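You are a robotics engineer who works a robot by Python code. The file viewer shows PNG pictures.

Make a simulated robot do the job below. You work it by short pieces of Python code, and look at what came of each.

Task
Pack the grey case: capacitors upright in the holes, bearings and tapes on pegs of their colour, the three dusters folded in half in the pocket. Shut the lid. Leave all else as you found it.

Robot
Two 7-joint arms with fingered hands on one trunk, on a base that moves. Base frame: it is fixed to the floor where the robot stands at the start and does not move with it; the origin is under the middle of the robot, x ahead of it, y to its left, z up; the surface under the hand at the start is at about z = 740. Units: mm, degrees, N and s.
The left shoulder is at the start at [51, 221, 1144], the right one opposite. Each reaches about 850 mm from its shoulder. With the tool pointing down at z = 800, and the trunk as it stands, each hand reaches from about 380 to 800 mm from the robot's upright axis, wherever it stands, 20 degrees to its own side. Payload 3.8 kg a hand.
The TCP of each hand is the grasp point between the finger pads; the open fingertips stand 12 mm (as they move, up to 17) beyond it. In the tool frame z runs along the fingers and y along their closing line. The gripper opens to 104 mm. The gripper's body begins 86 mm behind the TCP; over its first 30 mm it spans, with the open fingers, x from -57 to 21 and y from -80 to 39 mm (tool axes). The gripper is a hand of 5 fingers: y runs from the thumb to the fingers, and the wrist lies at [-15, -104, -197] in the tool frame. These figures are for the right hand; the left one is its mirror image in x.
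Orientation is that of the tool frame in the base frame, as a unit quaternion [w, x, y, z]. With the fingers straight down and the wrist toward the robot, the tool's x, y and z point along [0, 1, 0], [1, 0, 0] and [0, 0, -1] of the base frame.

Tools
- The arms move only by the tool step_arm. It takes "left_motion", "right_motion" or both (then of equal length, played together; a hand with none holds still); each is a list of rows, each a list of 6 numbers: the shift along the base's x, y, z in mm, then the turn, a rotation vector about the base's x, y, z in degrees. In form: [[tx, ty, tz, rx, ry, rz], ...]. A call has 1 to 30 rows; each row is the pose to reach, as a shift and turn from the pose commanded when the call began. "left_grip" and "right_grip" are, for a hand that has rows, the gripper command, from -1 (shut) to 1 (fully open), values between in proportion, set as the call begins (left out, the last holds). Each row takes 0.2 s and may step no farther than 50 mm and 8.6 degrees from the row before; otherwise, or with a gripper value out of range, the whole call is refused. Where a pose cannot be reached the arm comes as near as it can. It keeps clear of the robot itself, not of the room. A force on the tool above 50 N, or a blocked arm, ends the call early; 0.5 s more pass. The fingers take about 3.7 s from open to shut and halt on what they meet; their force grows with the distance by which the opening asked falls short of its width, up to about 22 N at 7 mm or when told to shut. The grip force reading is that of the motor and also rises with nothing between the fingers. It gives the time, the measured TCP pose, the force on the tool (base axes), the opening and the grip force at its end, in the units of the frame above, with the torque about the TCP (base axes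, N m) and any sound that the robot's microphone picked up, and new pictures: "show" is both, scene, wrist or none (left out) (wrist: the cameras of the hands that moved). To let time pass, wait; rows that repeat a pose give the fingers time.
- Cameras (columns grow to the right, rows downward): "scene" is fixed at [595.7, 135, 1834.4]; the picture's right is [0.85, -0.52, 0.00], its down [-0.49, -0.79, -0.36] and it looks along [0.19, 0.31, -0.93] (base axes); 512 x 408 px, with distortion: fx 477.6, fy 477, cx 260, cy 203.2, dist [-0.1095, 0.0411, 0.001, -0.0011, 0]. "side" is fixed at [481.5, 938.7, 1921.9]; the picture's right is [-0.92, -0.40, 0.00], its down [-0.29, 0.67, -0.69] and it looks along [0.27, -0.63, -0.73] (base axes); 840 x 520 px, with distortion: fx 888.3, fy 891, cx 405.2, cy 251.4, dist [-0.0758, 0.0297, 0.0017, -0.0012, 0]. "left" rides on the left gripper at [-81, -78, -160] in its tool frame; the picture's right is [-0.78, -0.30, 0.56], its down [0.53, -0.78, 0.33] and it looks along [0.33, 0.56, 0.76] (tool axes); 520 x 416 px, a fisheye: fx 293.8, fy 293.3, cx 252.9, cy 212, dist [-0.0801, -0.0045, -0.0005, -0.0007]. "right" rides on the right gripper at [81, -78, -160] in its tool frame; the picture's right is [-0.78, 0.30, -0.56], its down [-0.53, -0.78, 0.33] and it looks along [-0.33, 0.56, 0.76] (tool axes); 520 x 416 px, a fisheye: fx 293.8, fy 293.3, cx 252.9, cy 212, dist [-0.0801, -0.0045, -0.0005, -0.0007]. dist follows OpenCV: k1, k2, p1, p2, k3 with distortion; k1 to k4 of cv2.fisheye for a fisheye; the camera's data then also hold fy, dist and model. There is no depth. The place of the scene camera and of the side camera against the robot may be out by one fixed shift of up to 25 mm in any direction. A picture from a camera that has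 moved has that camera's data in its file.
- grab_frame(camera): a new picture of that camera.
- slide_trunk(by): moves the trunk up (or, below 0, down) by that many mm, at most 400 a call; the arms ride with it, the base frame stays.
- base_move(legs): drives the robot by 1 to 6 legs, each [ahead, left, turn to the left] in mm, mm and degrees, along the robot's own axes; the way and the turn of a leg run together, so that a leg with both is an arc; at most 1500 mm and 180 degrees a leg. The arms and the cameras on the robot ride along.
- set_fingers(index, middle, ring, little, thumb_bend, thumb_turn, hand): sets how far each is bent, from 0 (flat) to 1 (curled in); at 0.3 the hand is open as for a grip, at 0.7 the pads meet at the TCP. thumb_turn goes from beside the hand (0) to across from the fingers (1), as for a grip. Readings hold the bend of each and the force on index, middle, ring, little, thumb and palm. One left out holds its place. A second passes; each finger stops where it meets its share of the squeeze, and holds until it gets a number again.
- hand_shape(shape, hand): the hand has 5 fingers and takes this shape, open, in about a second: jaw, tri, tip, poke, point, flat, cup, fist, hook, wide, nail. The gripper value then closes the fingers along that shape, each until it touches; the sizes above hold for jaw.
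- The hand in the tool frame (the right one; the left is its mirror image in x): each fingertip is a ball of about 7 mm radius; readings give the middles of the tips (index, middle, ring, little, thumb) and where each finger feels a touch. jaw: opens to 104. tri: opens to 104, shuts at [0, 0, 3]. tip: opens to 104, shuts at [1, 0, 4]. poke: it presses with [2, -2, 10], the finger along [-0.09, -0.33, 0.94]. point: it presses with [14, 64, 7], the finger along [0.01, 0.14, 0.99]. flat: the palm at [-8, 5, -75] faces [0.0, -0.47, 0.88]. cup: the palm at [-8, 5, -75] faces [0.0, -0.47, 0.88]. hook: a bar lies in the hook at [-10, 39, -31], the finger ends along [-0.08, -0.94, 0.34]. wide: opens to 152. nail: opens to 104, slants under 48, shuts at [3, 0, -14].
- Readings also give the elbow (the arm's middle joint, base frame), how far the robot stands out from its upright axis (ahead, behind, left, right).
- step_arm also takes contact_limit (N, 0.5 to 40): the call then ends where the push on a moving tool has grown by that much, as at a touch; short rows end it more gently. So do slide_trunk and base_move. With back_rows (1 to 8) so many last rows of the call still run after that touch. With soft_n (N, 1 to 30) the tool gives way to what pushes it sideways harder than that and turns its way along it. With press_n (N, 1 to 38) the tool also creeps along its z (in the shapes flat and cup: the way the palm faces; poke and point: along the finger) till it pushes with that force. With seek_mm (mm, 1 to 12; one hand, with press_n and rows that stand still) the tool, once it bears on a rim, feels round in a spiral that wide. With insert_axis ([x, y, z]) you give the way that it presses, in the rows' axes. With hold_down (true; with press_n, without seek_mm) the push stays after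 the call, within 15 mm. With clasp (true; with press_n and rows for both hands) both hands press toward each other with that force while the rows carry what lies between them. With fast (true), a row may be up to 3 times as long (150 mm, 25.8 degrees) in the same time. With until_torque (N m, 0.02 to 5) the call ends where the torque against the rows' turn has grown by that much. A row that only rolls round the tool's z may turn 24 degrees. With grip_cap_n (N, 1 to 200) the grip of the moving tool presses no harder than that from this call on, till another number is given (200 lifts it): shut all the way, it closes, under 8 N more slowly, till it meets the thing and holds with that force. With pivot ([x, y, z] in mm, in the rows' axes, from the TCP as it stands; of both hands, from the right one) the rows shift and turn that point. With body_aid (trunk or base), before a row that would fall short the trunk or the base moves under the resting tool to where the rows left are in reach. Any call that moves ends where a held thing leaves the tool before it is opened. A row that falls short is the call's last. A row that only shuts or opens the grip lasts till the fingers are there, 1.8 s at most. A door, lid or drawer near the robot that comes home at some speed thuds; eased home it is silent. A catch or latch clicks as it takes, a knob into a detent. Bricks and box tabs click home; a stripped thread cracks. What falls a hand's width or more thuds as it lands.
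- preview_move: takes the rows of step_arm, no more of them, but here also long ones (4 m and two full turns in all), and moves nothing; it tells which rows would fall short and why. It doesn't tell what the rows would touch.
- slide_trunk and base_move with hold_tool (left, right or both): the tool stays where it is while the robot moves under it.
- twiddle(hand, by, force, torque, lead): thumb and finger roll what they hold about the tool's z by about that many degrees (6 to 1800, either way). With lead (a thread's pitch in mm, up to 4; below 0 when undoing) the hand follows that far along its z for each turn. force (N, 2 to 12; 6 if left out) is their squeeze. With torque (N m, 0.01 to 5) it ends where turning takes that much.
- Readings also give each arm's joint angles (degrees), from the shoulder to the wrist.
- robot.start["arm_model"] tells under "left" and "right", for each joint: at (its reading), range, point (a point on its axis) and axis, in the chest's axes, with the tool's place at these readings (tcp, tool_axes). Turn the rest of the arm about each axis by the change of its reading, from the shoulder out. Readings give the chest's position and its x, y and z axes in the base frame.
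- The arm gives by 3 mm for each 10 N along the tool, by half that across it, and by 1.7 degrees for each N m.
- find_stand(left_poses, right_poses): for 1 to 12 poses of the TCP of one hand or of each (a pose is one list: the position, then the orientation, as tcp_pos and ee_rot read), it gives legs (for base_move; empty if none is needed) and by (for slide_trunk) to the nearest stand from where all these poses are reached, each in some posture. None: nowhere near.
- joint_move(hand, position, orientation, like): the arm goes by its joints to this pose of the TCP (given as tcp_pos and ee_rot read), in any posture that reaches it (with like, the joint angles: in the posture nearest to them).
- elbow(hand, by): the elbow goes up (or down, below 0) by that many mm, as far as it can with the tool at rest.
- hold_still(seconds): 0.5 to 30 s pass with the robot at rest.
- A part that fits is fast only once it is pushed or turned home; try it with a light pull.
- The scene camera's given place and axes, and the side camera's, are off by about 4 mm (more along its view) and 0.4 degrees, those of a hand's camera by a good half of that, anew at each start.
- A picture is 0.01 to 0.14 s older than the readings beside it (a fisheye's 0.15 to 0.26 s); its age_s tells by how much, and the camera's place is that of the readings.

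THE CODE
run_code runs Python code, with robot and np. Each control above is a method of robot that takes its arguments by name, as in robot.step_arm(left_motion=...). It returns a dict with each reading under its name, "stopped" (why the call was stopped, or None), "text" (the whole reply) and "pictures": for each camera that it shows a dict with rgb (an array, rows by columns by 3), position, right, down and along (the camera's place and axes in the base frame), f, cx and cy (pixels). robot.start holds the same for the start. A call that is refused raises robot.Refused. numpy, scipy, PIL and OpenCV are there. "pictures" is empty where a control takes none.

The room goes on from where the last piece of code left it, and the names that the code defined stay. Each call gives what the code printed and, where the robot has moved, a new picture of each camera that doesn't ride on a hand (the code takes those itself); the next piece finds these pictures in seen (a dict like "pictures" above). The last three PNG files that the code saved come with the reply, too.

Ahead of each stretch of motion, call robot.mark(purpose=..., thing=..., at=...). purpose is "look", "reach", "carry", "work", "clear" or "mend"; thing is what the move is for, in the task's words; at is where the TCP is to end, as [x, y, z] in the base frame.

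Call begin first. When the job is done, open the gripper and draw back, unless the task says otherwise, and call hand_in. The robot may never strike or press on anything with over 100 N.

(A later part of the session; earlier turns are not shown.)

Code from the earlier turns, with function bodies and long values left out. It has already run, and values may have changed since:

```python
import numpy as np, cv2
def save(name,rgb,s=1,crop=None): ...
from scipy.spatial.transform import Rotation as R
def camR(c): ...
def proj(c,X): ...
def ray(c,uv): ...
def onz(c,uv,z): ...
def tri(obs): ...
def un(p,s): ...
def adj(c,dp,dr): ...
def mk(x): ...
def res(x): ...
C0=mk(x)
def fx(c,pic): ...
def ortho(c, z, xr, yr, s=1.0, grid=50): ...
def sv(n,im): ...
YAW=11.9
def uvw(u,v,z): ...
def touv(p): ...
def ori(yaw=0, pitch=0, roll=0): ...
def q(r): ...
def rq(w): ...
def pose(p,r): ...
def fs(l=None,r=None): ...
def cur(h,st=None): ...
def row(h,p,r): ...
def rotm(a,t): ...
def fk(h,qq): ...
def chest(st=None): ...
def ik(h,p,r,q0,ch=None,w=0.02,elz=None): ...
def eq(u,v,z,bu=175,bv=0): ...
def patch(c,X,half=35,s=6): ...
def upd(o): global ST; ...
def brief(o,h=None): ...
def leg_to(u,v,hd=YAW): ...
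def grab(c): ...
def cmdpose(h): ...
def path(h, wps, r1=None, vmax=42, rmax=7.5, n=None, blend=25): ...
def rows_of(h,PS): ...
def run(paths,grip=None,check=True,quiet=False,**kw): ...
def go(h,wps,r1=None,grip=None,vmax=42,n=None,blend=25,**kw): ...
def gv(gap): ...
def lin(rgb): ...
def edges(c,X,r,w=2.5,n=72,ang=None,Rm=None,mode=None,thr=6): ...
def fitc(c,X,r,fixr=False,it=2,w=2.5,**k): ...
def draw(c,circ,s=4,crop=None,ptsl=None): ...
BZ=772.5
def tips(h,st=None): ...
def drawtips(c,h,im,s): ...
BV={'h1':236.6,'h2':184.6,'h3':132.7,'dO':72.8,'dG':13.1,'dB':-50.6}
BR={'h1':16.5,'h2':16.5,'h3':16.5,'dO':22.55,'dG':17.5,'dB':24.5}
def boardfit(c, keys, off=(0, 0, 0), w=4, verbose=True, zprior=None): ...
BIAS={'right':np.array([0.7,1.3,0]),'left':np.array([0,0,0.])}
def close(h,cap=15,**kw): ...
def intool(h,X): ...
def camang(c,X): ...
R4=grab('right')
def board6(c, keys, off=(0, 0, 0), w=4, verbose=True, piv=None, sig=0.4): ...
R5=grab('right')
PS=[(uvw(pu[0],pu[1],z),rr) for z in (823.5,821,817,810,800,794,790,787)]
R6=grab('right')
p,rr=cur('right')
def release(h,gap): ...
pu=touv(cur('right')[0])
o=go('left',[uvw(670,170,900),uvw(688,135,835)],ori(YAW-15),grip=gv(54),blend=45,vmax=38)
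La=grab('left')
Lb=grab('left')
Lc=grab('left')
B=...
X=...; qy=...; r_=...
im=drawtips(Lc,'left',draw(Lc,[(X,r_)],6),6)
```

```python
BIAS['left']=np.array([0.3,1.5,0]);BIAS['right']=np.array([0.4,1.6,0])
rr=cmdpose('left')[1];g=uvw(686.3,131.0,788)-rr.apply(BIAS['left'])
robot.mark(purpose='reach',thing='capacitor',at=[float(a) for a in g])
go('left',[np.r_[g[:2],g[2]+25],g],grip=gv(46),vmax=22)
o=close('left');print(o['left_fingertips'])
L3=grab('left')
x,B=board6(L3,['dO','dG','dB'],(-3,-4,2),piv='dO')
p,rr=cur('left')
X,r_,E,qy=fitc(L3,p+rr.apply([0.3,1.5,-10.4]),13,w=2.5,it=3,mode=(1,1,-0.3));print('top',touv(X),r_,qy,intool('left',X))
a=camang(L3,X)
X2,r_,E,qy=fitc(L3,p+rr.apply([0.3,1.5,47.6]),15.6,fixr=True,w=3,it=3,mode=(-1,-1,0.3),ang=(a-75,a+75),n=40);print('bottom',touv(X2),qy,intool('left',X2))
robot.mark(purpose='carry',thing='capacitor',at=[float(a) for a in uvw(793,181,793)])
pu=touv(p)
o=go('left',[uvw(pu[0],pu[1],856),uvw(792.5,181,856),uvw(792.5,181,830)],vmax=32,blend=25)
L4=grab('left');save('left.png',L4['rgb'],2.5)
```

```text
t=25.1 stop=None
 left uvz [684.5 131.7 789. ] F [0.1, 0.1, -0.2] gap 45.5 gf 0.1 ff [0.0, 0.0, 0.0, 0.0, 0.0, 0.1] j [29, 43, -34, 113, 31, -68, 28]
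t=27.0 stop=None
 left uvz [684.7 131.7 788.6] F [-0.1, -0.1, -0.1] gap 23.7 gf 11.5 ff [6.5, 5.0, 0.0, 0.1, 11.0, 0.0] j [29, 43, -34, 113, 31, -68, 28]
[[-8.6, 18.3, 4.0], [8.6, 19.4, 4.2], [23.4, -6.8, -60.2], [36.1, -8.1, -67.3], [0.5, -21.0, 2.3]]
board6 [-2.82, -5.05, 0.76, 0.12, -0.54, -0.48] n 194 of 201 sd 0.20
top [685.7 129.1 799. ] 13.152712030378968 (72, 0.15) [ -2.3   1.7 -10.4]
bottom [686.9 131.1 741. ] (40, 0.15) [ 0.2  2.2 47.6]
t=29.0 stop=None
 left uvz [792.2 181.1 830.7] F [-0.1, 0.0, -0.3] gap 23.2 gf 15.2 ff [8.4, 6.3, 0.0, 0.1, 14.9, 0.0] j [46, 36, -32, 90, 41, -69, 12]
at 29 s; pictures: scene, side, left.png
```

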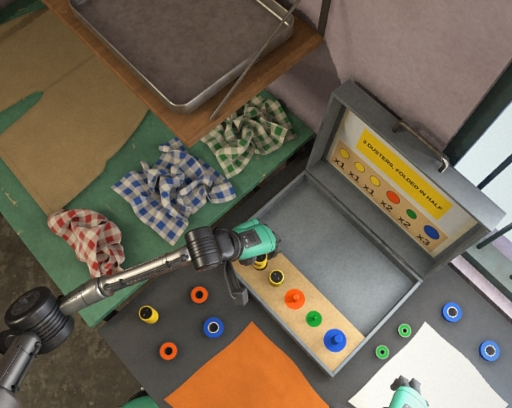

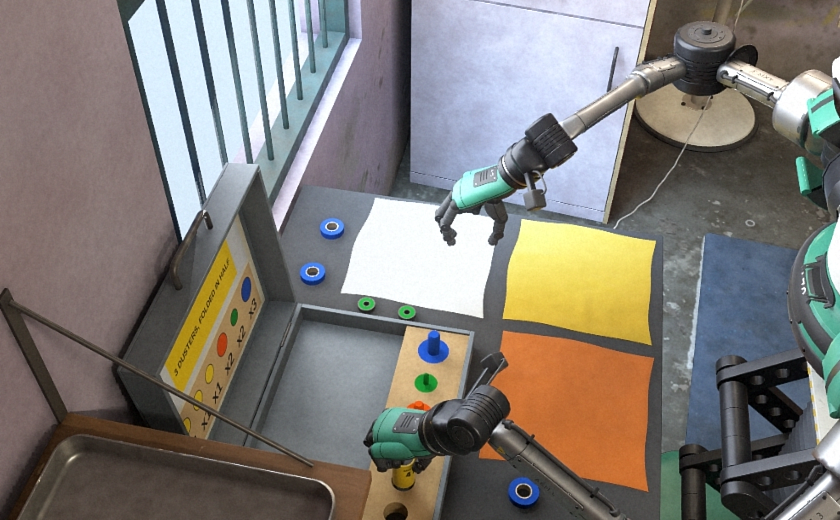

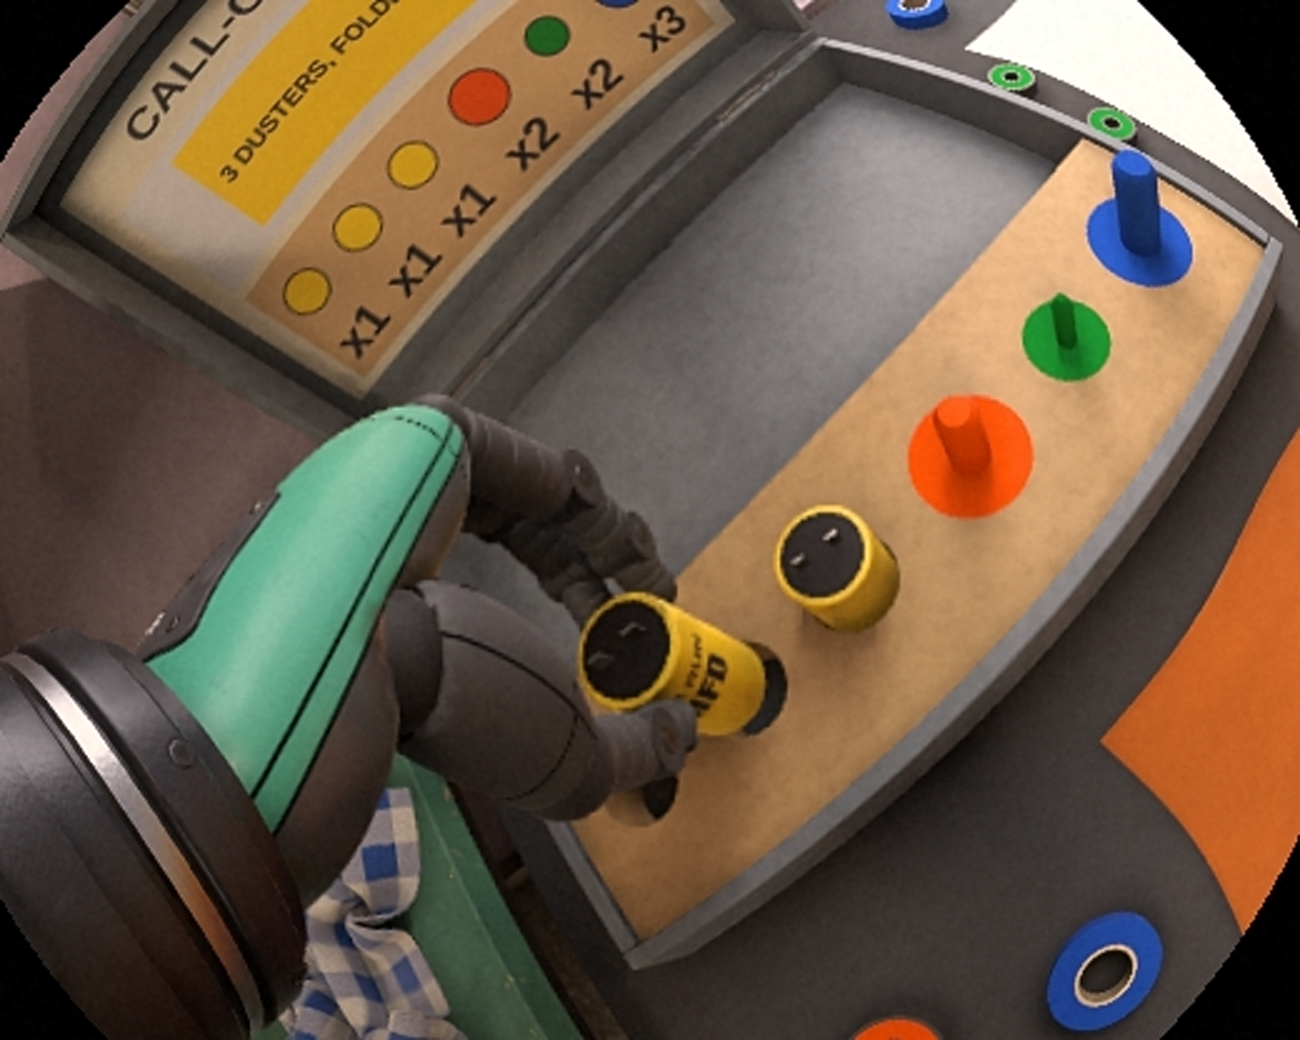

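```python
def capmeas(h,c,hole,keys,off,ztop=-10.4,show=True):
    x,B=board6(c,keys,off,piv=hole);print('hole',touv(B[hole]))
    p,rr=cur(h)
    X,r_,E,qy=fitc(c,p+rr.apply([0,1.5,ztop]),13,w=3,it=3,mode=(1,1,-0.3));print('top',touv(X),round(r_,2),qy,intool(h,X))
    a=camang(c,X)
    X2,r_,E,qy=fitc(c,p+rr.apply([0,2,ztop+58]),15.6,fixr=True,w=3,it=3,mode=(-1,-1,0.3),ang=(a-75,a+75),n=40);print('bottom',touv(X2),qy,intool(h,X2))
    X3,r_,E,qy=fitc(c,B[hole],16.5,fixr=True,w=2.5,it=3,mode=(1,1,1),ang=(a-75,a+75),n=40);print('hole arc',touv(X3),qy)
    print('tcp',touv(p))
    if show:
        uv=proj(c,X2)[0].astype(int);sv('a.png',draw(c,[(X,13),(X2,15.6),(X3,16.5)],9,(uv[0]-60,uv[1]-50,uv[0]+50,uv[1]+45)))
    return X,X2,X3,B,x
X,X2,X3,B,x=capmeas('left',L4,'h2',['h1','h2','dO','dG','dB'],(-3,-4,1))
Xs,r_,E,qy=fitc(L4,B['h3']+[0,0,31],13,w=3,it=3,mode=(1,1,-0.3));print('seated',touv(Xs),r_,qy,touv(B['h3']))
a=camang(Lc,uvw(686.3,131,798))
print('ungripped bottom',touv(fitc(Lc,uvw(686.3,131,798.3-58),15.6,fixr=True,w=3,it=3,mode=(-1,-1,0.3),ang=(a-75,a+75),n=40)[0]))
S5=grab('side');save('b.png',S5['rgb'],12,(370,440,440,510))
```

```text
board6 [-0.7, -4.23, -5.15, 0.38, -1.86, -0.58] n 271 of 314 sd 0.22
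hole [796.3 180.4 767.3]
top [793.7 179.4 841.1] 13.2 (72, 0.15) [ -1.4   2.  -10.4]
bottom [795.  181.1 783.1] (40, 0.13) [ 0.9  2.7 47.6]
hole arc [796.2 180.  767.3] (39, 0.19)
tcp [792.2 181.1 830.7]
seated [795.4 128.3 798.4] 13.309351252898963 (72, 0.11) [795.8 128.5 767.4]
ungripped bottom [687.  131.5 740.3]
at 29 s; pictures: a.png, b.png
```

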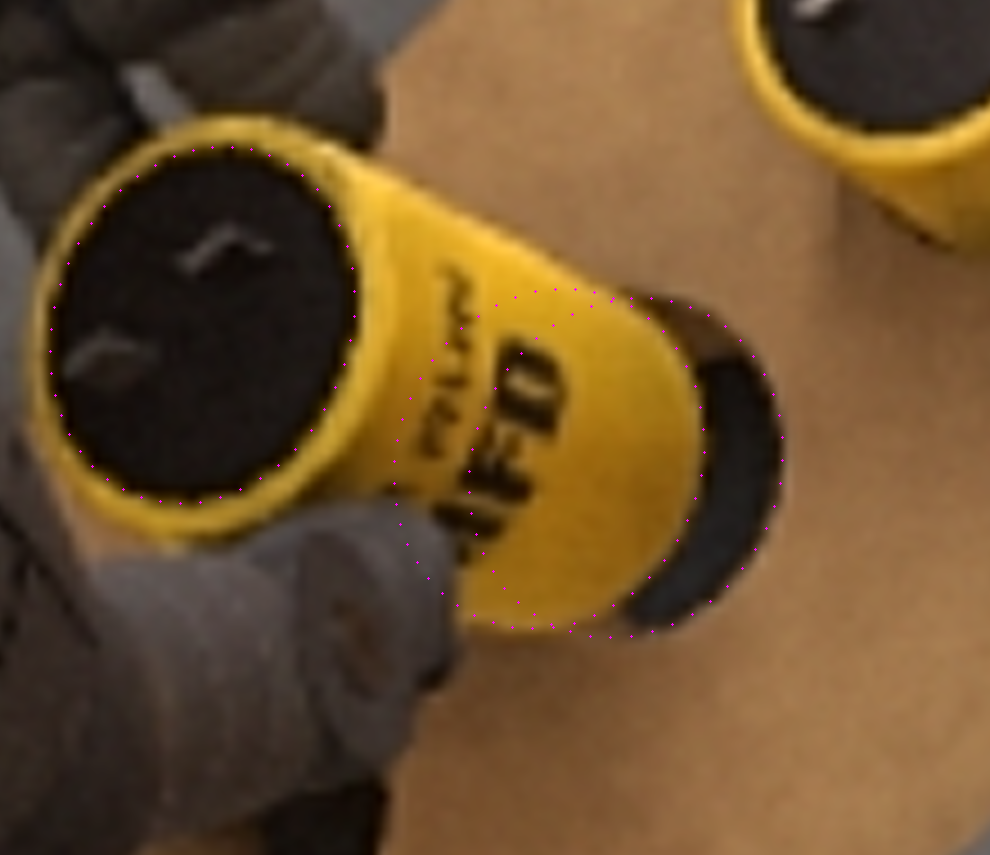

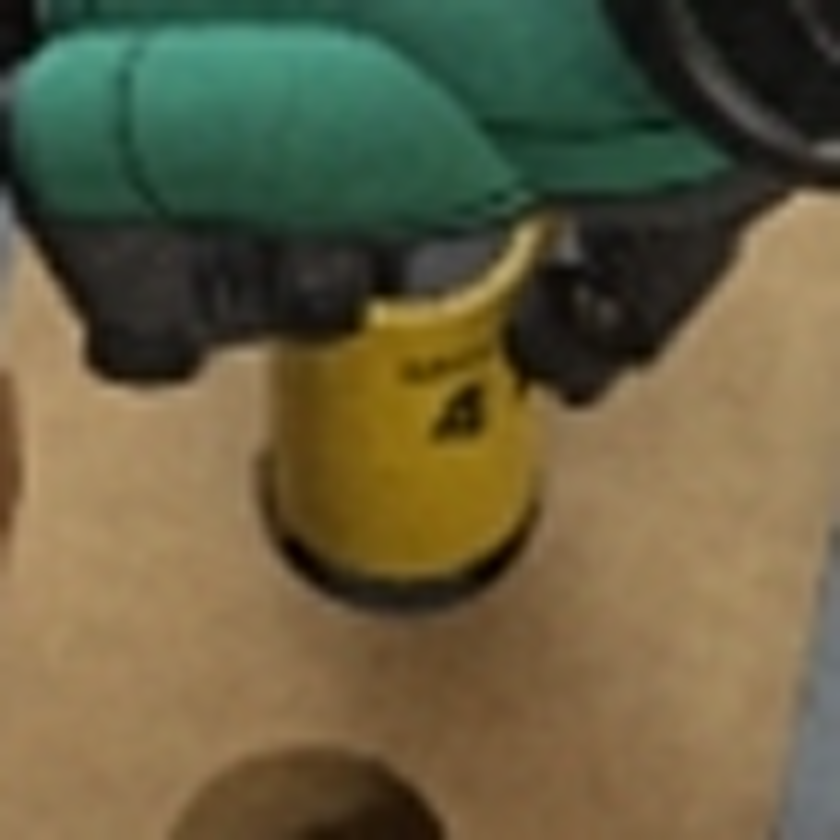

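```python
SIDEB={k:fitc(C0['side'],uvw(797,BV[k],BZ),BR[k],w=3,it=3)[0] for k in BV}
SCENEB={k:fitc(C0['scene'],uvw(797,BV[k],BZ),BR[k],w=3,it=3)[0] for k in BV}
def joint(obs):
    # obs: list of (cam, target point, apparent object point on the target's plane). Solve the object's 3D offset from the target
    A=[];b=[]
    for c,Tg,Ap,wt in obs:
        d=Ap-np.array(c['position']);k=d[:2]/(-d[2])
        A+=[wt*np.array([1,0,k[0]]),wt*np.array([0,1,k[1]])];b+=list(wt*(Ap-Tg)[:2])
    A=np.array(A);b=np.array(b);s=np.linalg.lstsq(A,b,rcond=None)[0]
    return touv(s),A@s-b
def toplane(c,X,z):
    o=np.array(c['position']);return o+(X-o)*(z-o[2])/(X[2]-o[2])
def sidefoot(c,hole,dh,show=True):
    X0_=SIDEB[hole]+[0,0,dh];a=camang(c,X0_)
    X,r_,E,qy=fitc(c,X0_,15.6,fixr=True,w=3.5,it=3,mode=(-1,-0.8,1),ang=(a-85,a+85),n=40,thr=3)
    if show:
        uv=proj(c,X)[0].astype(int);sv('b.png',draw(c,[(X,15.6),(SIDEB[hole],16.8)],16,(uv[0]-25,uv[1]-30,uv[0]+25,min(520,uv[1]+20)),ptsl=E))
    print('side foot',touv(X),qy)
    return X
Xs=sidefoot(S5,'h2',9)
print(joint([(L4,X3,toplane(L4,X2,X3[2]),1),(S5,SIDEB['h2'],toplane(S5,Xs,BZ),1)]))
x,B=board6(L4,['dO','dG','dB'],(-3,-4,1),piv='h2')
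x,B=boardfit(L4,['dO','dG','dB'],(-3,-4,1))
```

```text
side foot [796.7 186.1 781.5] (36, 0.21)
(array([-0.2,  2.6, 11.7]), array([-1. ,  0.2,  1. , -0.2]))
board6 [-1.58, -3.68, -2.52, 0.73, -1.11, -0.46] n 197 of 209 sd 0.19
board [-2.73, -3.76, -4.45, -0.62] n 200 of 208 sd 0.20
at 29 s; pictures: b.png
```

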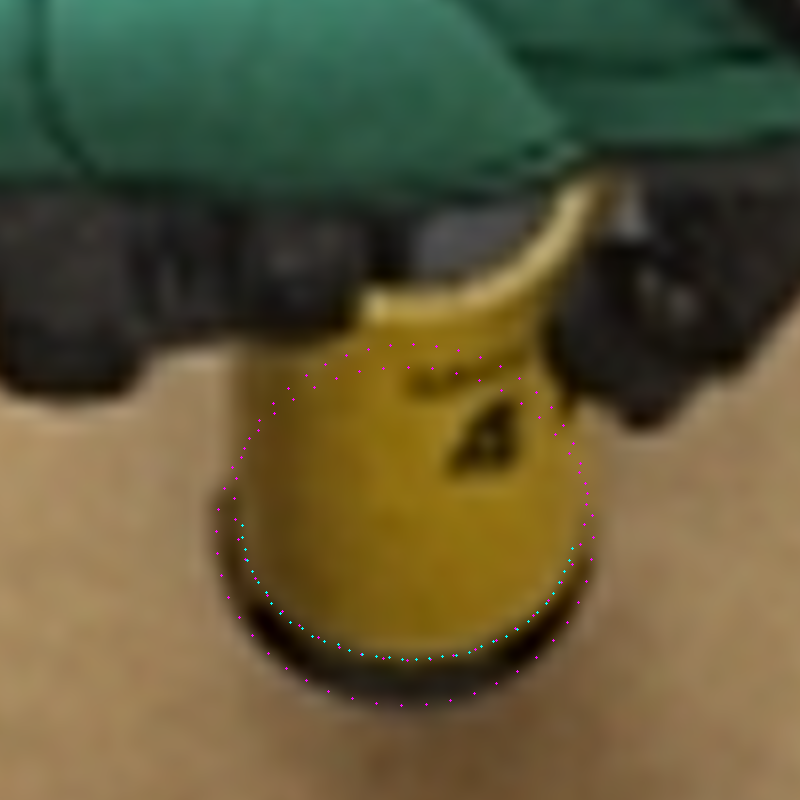

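```python
L5=grab('left')
X,X2,X3,B,x=capmeas('left',L5,'h2',['dO','dG','dB'],(-3,-4,1))
print(joint([(L5,X3,toplane(L5,X2,X3[2]),1),(S5,SIDEB['h2'],toplane(S5,Xs,BZ),1)]))
print(robot.grab_frame(camera='left')['text'])
```

```text
board6 [-1.66, -3.69, -2.37, 0.76, -1.09, -0.44] n 196 of 209 sd 0.19
hole [795.3 180.9 770.1]
top [793.7 179.4 841.1] 13.19 (72, 0.15) [ -1.4   2.  -10.4]
bottom [795.  181.1 783.1] (40, 0.13) [ 0.9  2.7 47.6]
hole arc [795.1 179.4 770.1] (38, 0.2)
tcp [792.2 181.1 830.7]
(array([-0.2,  2.5, 11.4]), array([-0.9,  0.2,  0.9, -0.2]))
taken
at 29 s; pictures: a.png
```

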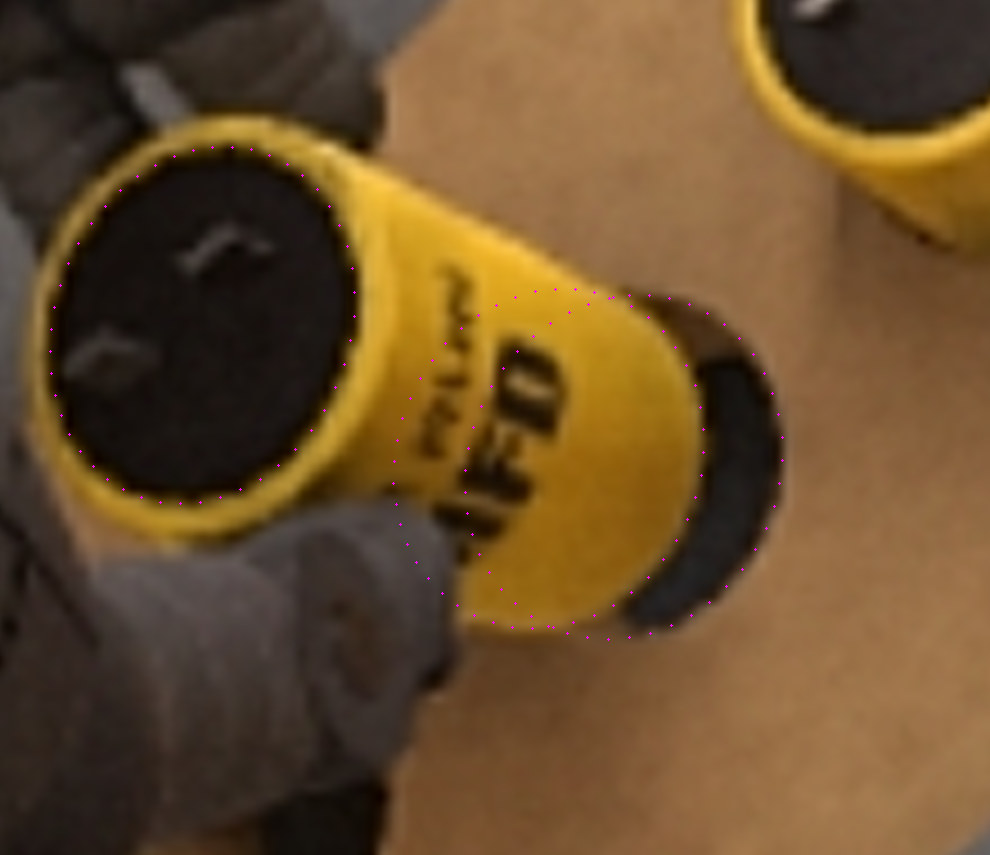

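```python
o=upd(robot.hold_still(seconds=0.5));brief(o,'left')
L5=grab('left');S5=grab('side')
X,X2,X3,B,x=capmeas('left',L5,'h2',['dO','dG','dB'],(-3,-4,1))
Xs=sidefoot(S5,'h2',9)
print(joint([(L5,X3,toplane(L5,X2,X3[2]),1),(S5,SIDEB['h2'],toplane(S5,Xs,BZ),1)]))
```

```text
t=29.5 stop=None
 left uvz [792.2 181.2 830.7] F [0.0, 0.0, -0.5] gap 23.2 gf 14.8 ff [8.3, 6.3, 0.0, 0.1, 14.9, 0.0] j [46, 36, -32, 90, 41, -68, 12]
board6 [-1.17, -3.71, 2.12, 0.58, -0.85, -0.48] n 198 of 209 sd 0.18
hole [795.8 180.9 774.6]
top [793.8 179.5 841.1] 13.21 (72, 0.16) [ -1.3   2.  -10.4]
bottom [795.1 181.2 783.1] (40, 0.18) [ 0.8  2.7 47.6]
hole arc [795.5 179.6 774.6] (36, 0.12)
tcp [792.2 181.2 830.7]
side foot [796.7 186.1 781.5] (36, 0.2)
(array([-0.7,  1.5,  8.9]), array([-0.1,  0. ,  0.1, -0. ]))
at 30 s; pictures: scene, side, a.png, b.png
```

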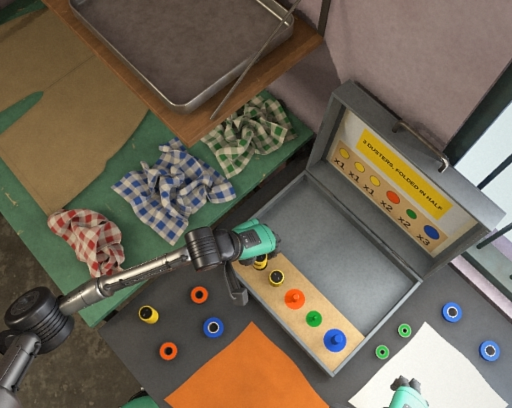

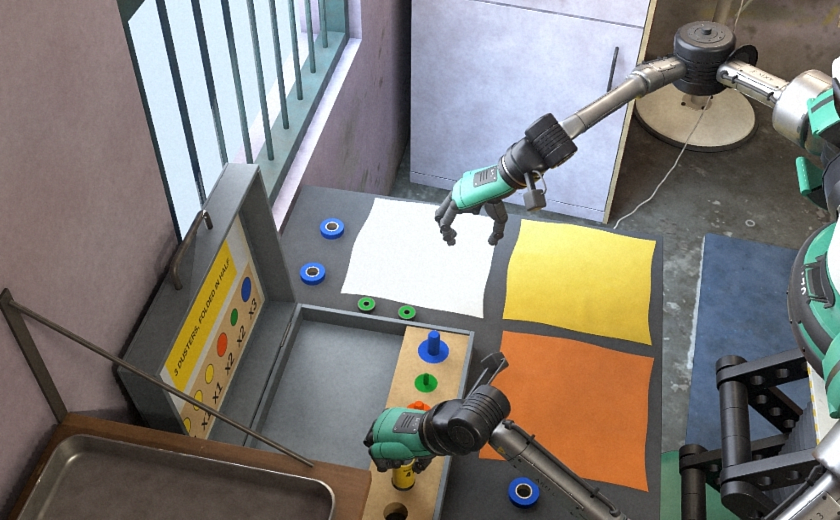

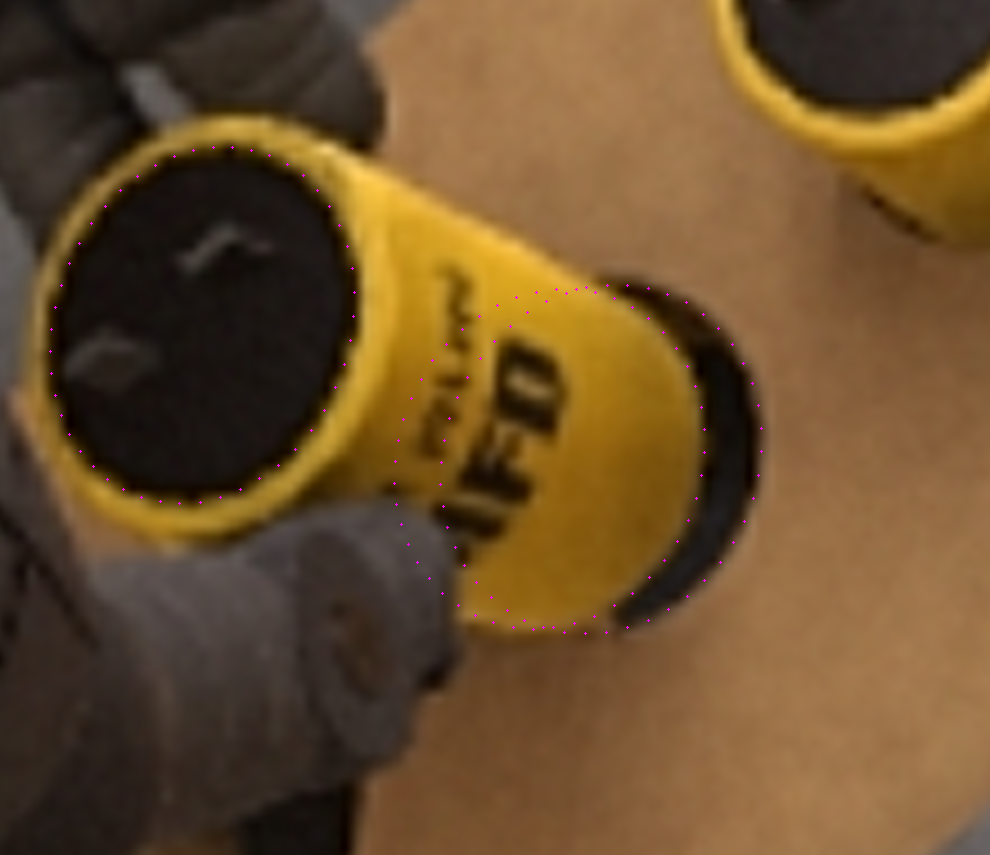

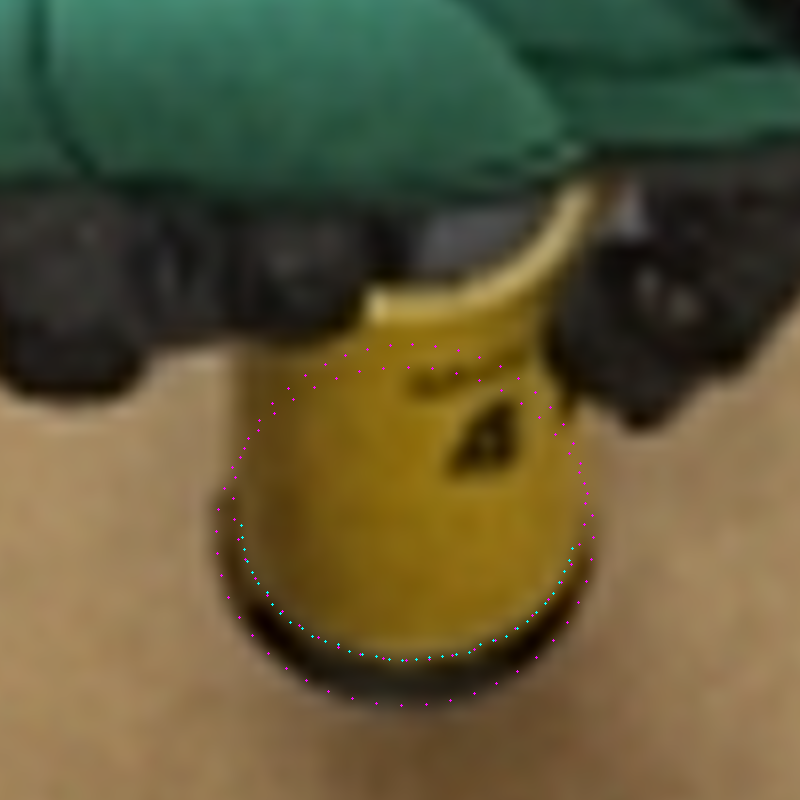

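```python
def insert(h,corr,zs,tilt=(0,0),lever=47.6,limit=5):
    p,rr=cmdpose(h)
    dr=R.from_rotvec(uvw(-tilt[1],tilt[0],0))
    p=p+uvw(corr[0]+lever*tilt[0],corr[1]+lever*tilt[1],0);rr=dr*rr
    o=run({h:[(np.r_[p[:2],z],rr) for z in zs]},contact_limit=limit);print(o[h+'_torque'])
    return o
o=insert('left',(0.7,-1.5),(826,823,819,810,800,794,790,787),tilt=(0.6/58,1.2/58))
L6=grab('left');save('left.png',L6['rgb'],5,(190,160,390,360))
```

```text
t=32.2 stop=stopped in row 8 (left hand): the force on the tool changed by as much as was asked; the commanded pose now lies on the row's line, as far along as the tool got
 left uvz [793.9 180.9 793.6] F [0.1, -0.1, 0.9] gap 23.9 gf 15.3 ff [8.5, 6.5, 0.1, 0.0, 14.9, 0.0] j [44, 35, -33, 86, 40, -64, 10]
[0.02, 0.0, 0.01]
at 32 s; pictures: scene, side, left.png
```

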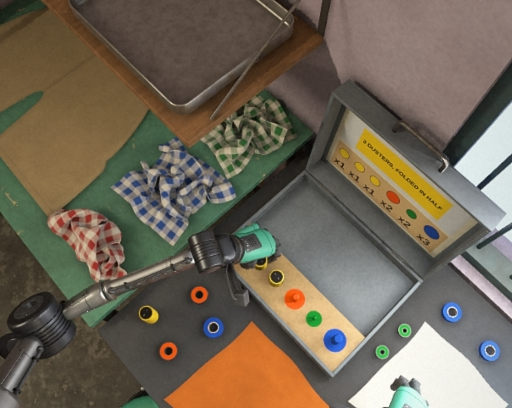

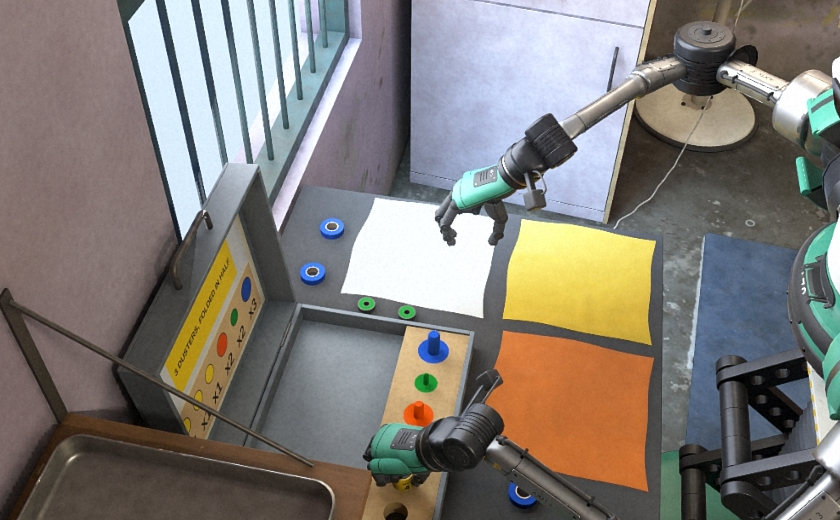

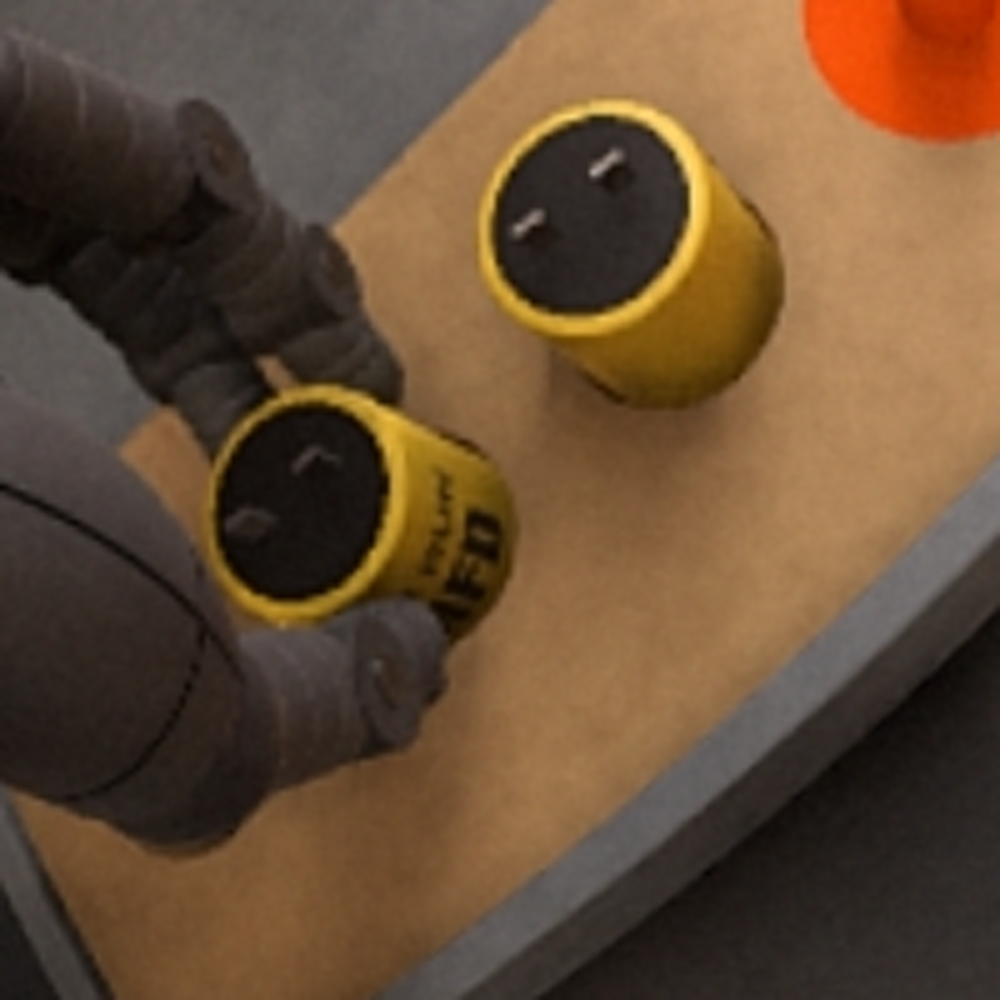

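```python
def ease(PS,d=1.0):
    p,r=PS[-1];dv=PS[-2][0]-p;n=np.linalg.norm(dv)
    return PS[:-1]+[(p+dv/max(n,1e-6)*min(d,n*0.3),r),(p,r)]
def goe(h,wps,r1=None,grip=None,vmax=38,n=None,blend=25,**kw):
    return run({h:ease(path(h,wps,r1,vmax=vmax,n=n,blend=blend))},grip,**kw)
robot.mark(purpose='clear',thing='capacitor',at=[float(a) for a in uvw(793,181,845)])
release('left',44)
robot.mark(purpose='reach',thing='capacitor',at=[float(a) for a in uvw(537,264,788)])
pu=touv(cur('left')[0])
o=goe('left',[uvw(pu[0],pu[1],852),uvw(560,258,852),uvw(537,264,832)],ori(YAW-20),grip=gv(54),blend=25)
L7=grab('left');save('left.png',L7['rgb'],2.5)
for z in(795,798,801):
    X,r_,E,qy=fitc(L7,uvw(538,264,z),13.2,w=5,it=4,mode=(1,1,-0.3));print('top',touv(X),r_,qy,intool('left',X))
```

```text
t=36.6 stop=None
 left uvz [536.8 263.2 831.3] F [0.1, 0.0, -0.2] gap 53.4 gf 0.1 ff [0.0, 0.1, 0.1, 0.0, 0.0, 0.0] j [-36, 55, 29, 139, 54, -58, 7]
top [537.1 265.6 795. ] 13.291533839625863 (72, 0.11) [ 2.5 -0.6 36.3]
top [535.5 264.8 798. ] 13.087963277146038 (72, 0.11) [ 1.3 -1.8 33.3]
top [534. 264. 801.] 12.881062186163772 (72, 0.11) [-0.  -3.  30.3]
at 37 s; pictures: scene, side, left.png
```

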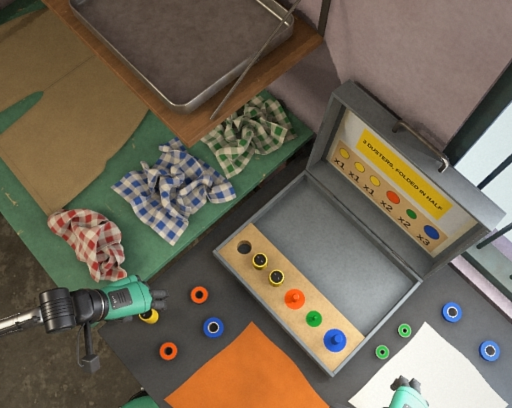

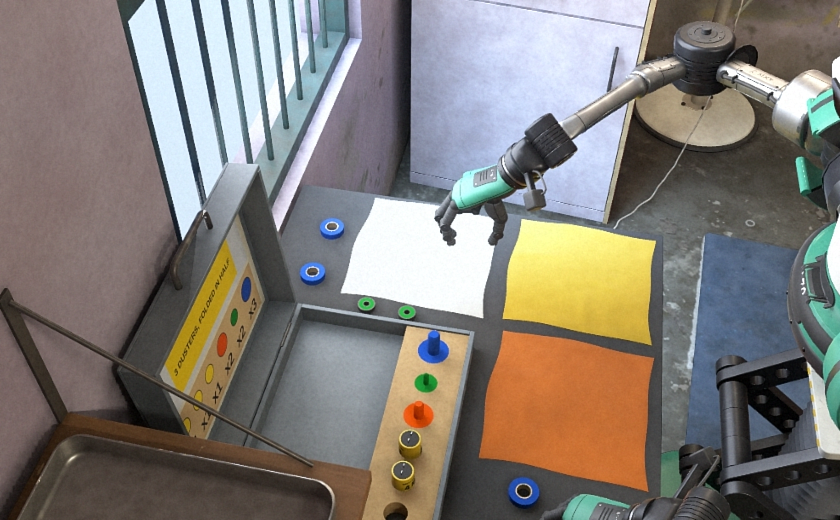

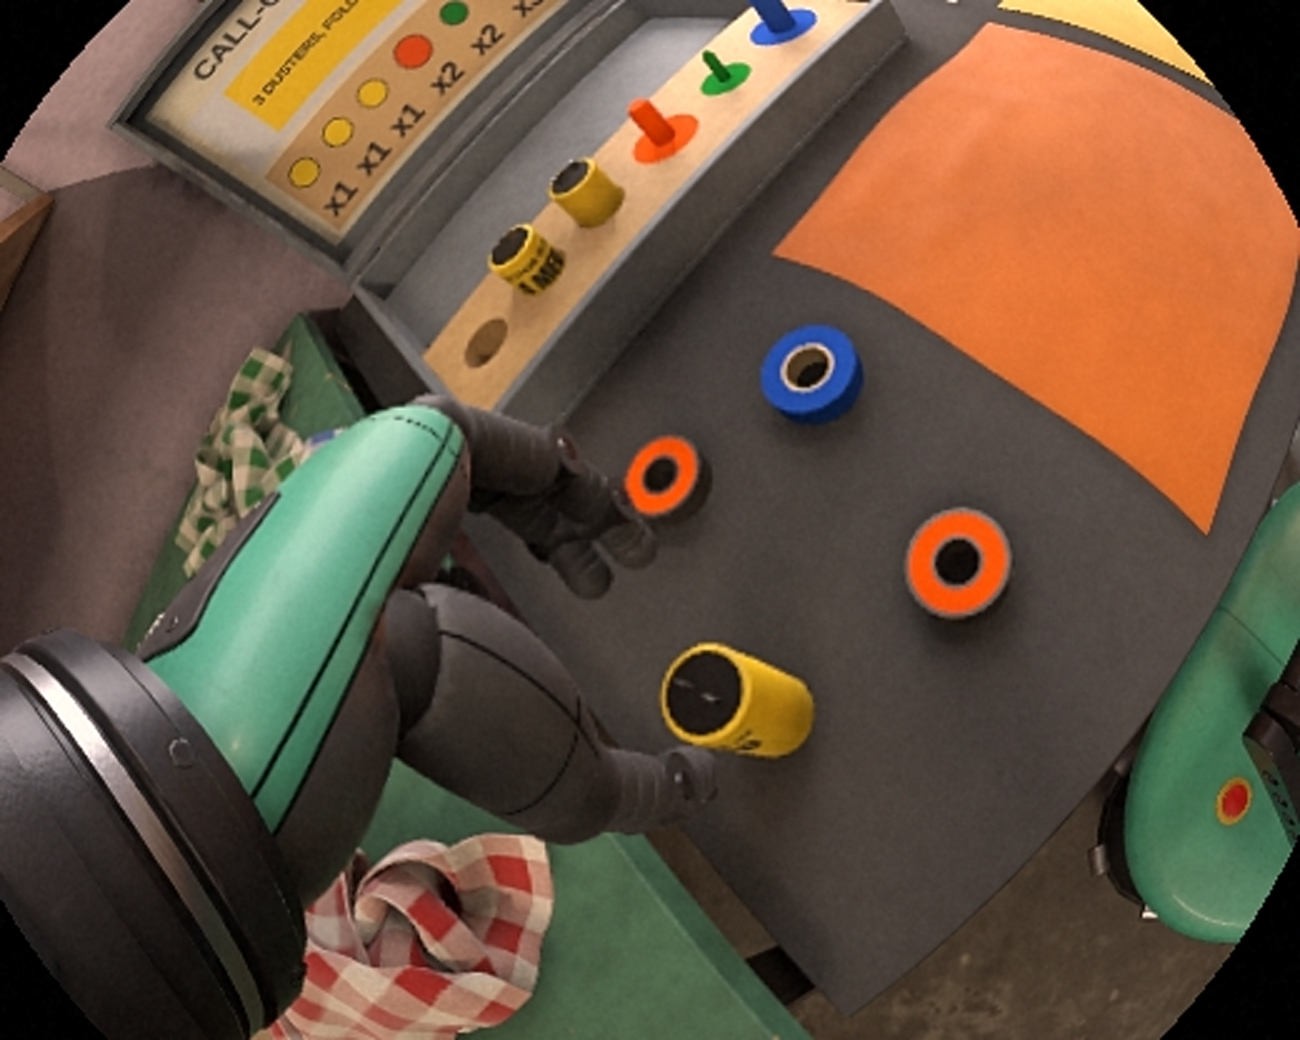

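```python
BIAS['left']=np.array([-0.6,1.8,0])
rr=cmdpose('left')[1];g=uvw(535.9,265.0,787.5)-rr.apply(BIAS['left'])
go('left',[np.r_[g[:2],g[2]+25],g],grip=gv(46),vmax=22)
o=close('left');print(o['left_fingertips'],o['left_elbow'])
robot.mark(purpose='carry',thing='capacitor',at=[float(a) for a in uvw(794,233,793)])
pu=touv(cur('left')[0])
o=goe('left',[uvw(pu[0],pu[1],852),uvw(794,232.7,856),uvw(794,232.7,829)],ori(YAW-15),vmax=38,blend=25)
L8=grab('left');S8=grab('side');save('left.png',L8['rgb'],2.5)
X,X2,X3,B,x=capmeas('left',L8,'h1',['dO','dG','dB'],(-1,-4,2))
Xs=sidefoot(S8,'h1',8)
print(joint([(L8,X3,toplane(L8,X2,X3[2]),1),(S8,SIDEB['h1'],toplane(S8,Xs,BZ),1)]))
```

```text
t=37.9 stop=None
 left uvz [533.9 265.9 787.3] F [0.2, 0.1, -0.2] gap 45.3 gf 0.1 ff [0.1, 0.0, 0.1, 0.0, 0.1, 0.1] j [-36, 54, 22, 135, 50, -52, 6]
t=39.6 stop=None
 left uvz [533.7 266.1 787.1] F [-0.1, 0.2, 0.4] gap 24.2 gf 11.1 ff [4.3, 6.0, 0.0, 0.0, 10.2, 0.0] j [-36, 54, 22, 135, 50, -52, 6]
[[-8.0, 18.7, 4.4], [8.5, 19.0, 4.2], [24.7, -9.1, -59.6], [36.0, -8.5, -65.9], [0.0, -20.5, 2.7]] [41.1, 447.8, 1005.9]
t=42.4 stop=None
 left uvz [793.6 232.2 828.5] F [0.2, 0.0, -0.4] gap 24.6 gf 15.1 ff [6.8, 7.5, 0.1, 0.1, 14.5, 0.0] j [45, 42, -31, 87, 48, -65, 7]
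board6 [-2.19, -2.73, 1.87, 0.72, -0.43, -0.29] n 193 of 202 sd 0.20
hole [794.8 233.9 774.4]
top [795.9 231.4 838.9] 13.16 (72, 0.11) [ -0.3   2.4 -10.4]
bottom [796.8 231.7 780.9] (40, 0.12) [ 0.7  3.1 47.6]
hole arc [794.8 231.3 774.4] (40, 0.13)
tcp [793.6 232.2 828.5]
side foot [798.1 236.6 780.5] (9, 0.19)
(array([0.8, 0. , 8.3]), array([-0.3,  0.1,  0.3, -0.1]))
at 42 s; pictures: scene, side, left.png, a.png, b.png
```

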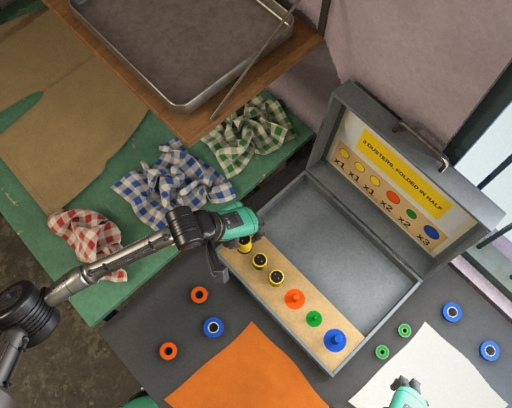

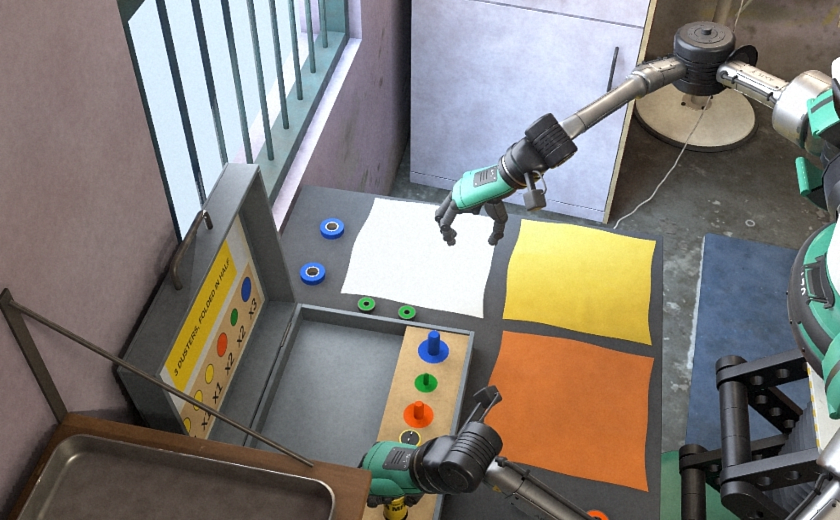

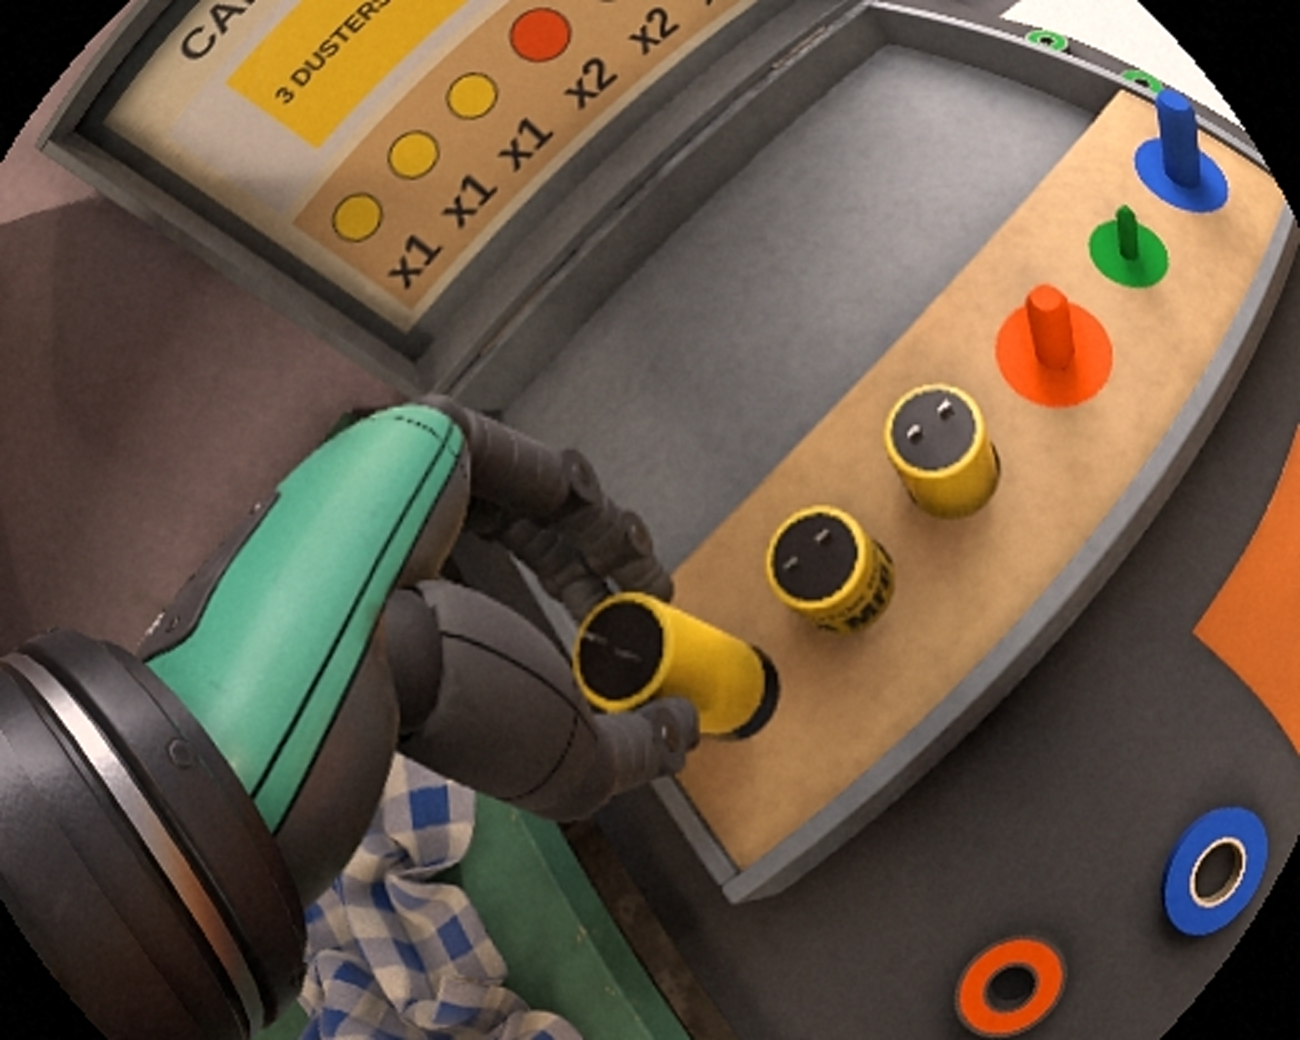

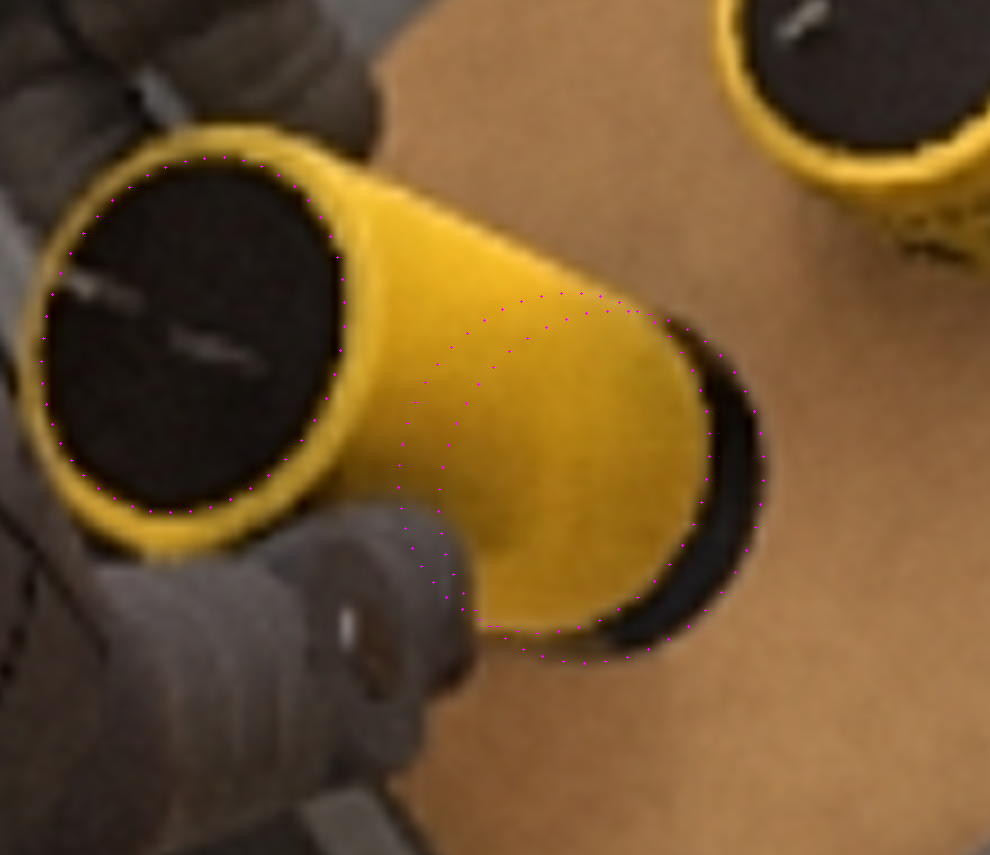

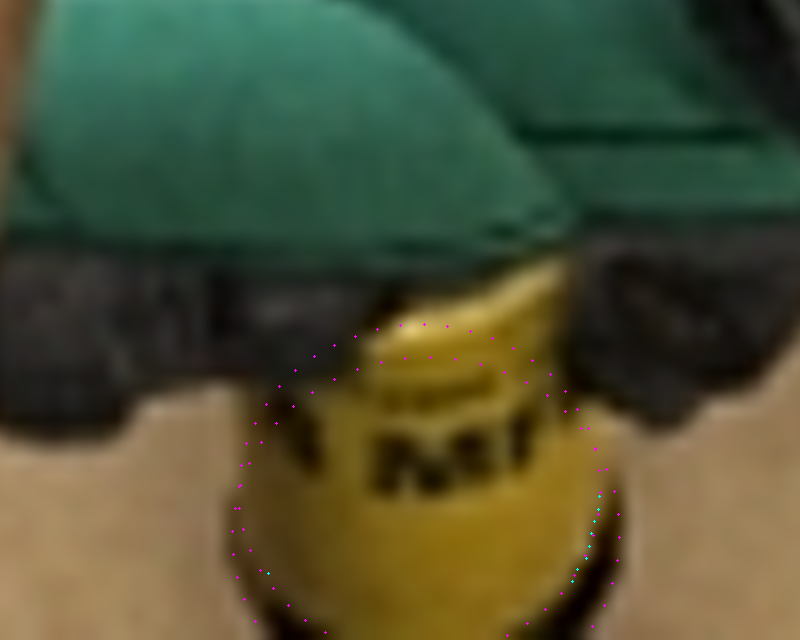

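```python
o=insert('left',(-1.1,0.0),(825,822,818,810,800,794,790,786))
L6=grab('left');save('left.png',L6['rgb'],5,(190,160,390,360))
```

```text
t=45.0 stop=stopped in row 8 (left hand): the force on the tool changed by as much as was asked; the commanded pose now lies on the row's line, as far along as the tool got
 left uvz [792.8 232.1 792.5] F [0.2, 0.1, 1.2] gap 24.2 gf 15.7 ff [6.6, 7.6, 0.0, 0.0, 14.2, 0.0] j [43, 40, -32, 85, 46, -61, 6]
[-0.01, 0.02, -0.01]
at 45 s; pictures: scene, side, left.png
```

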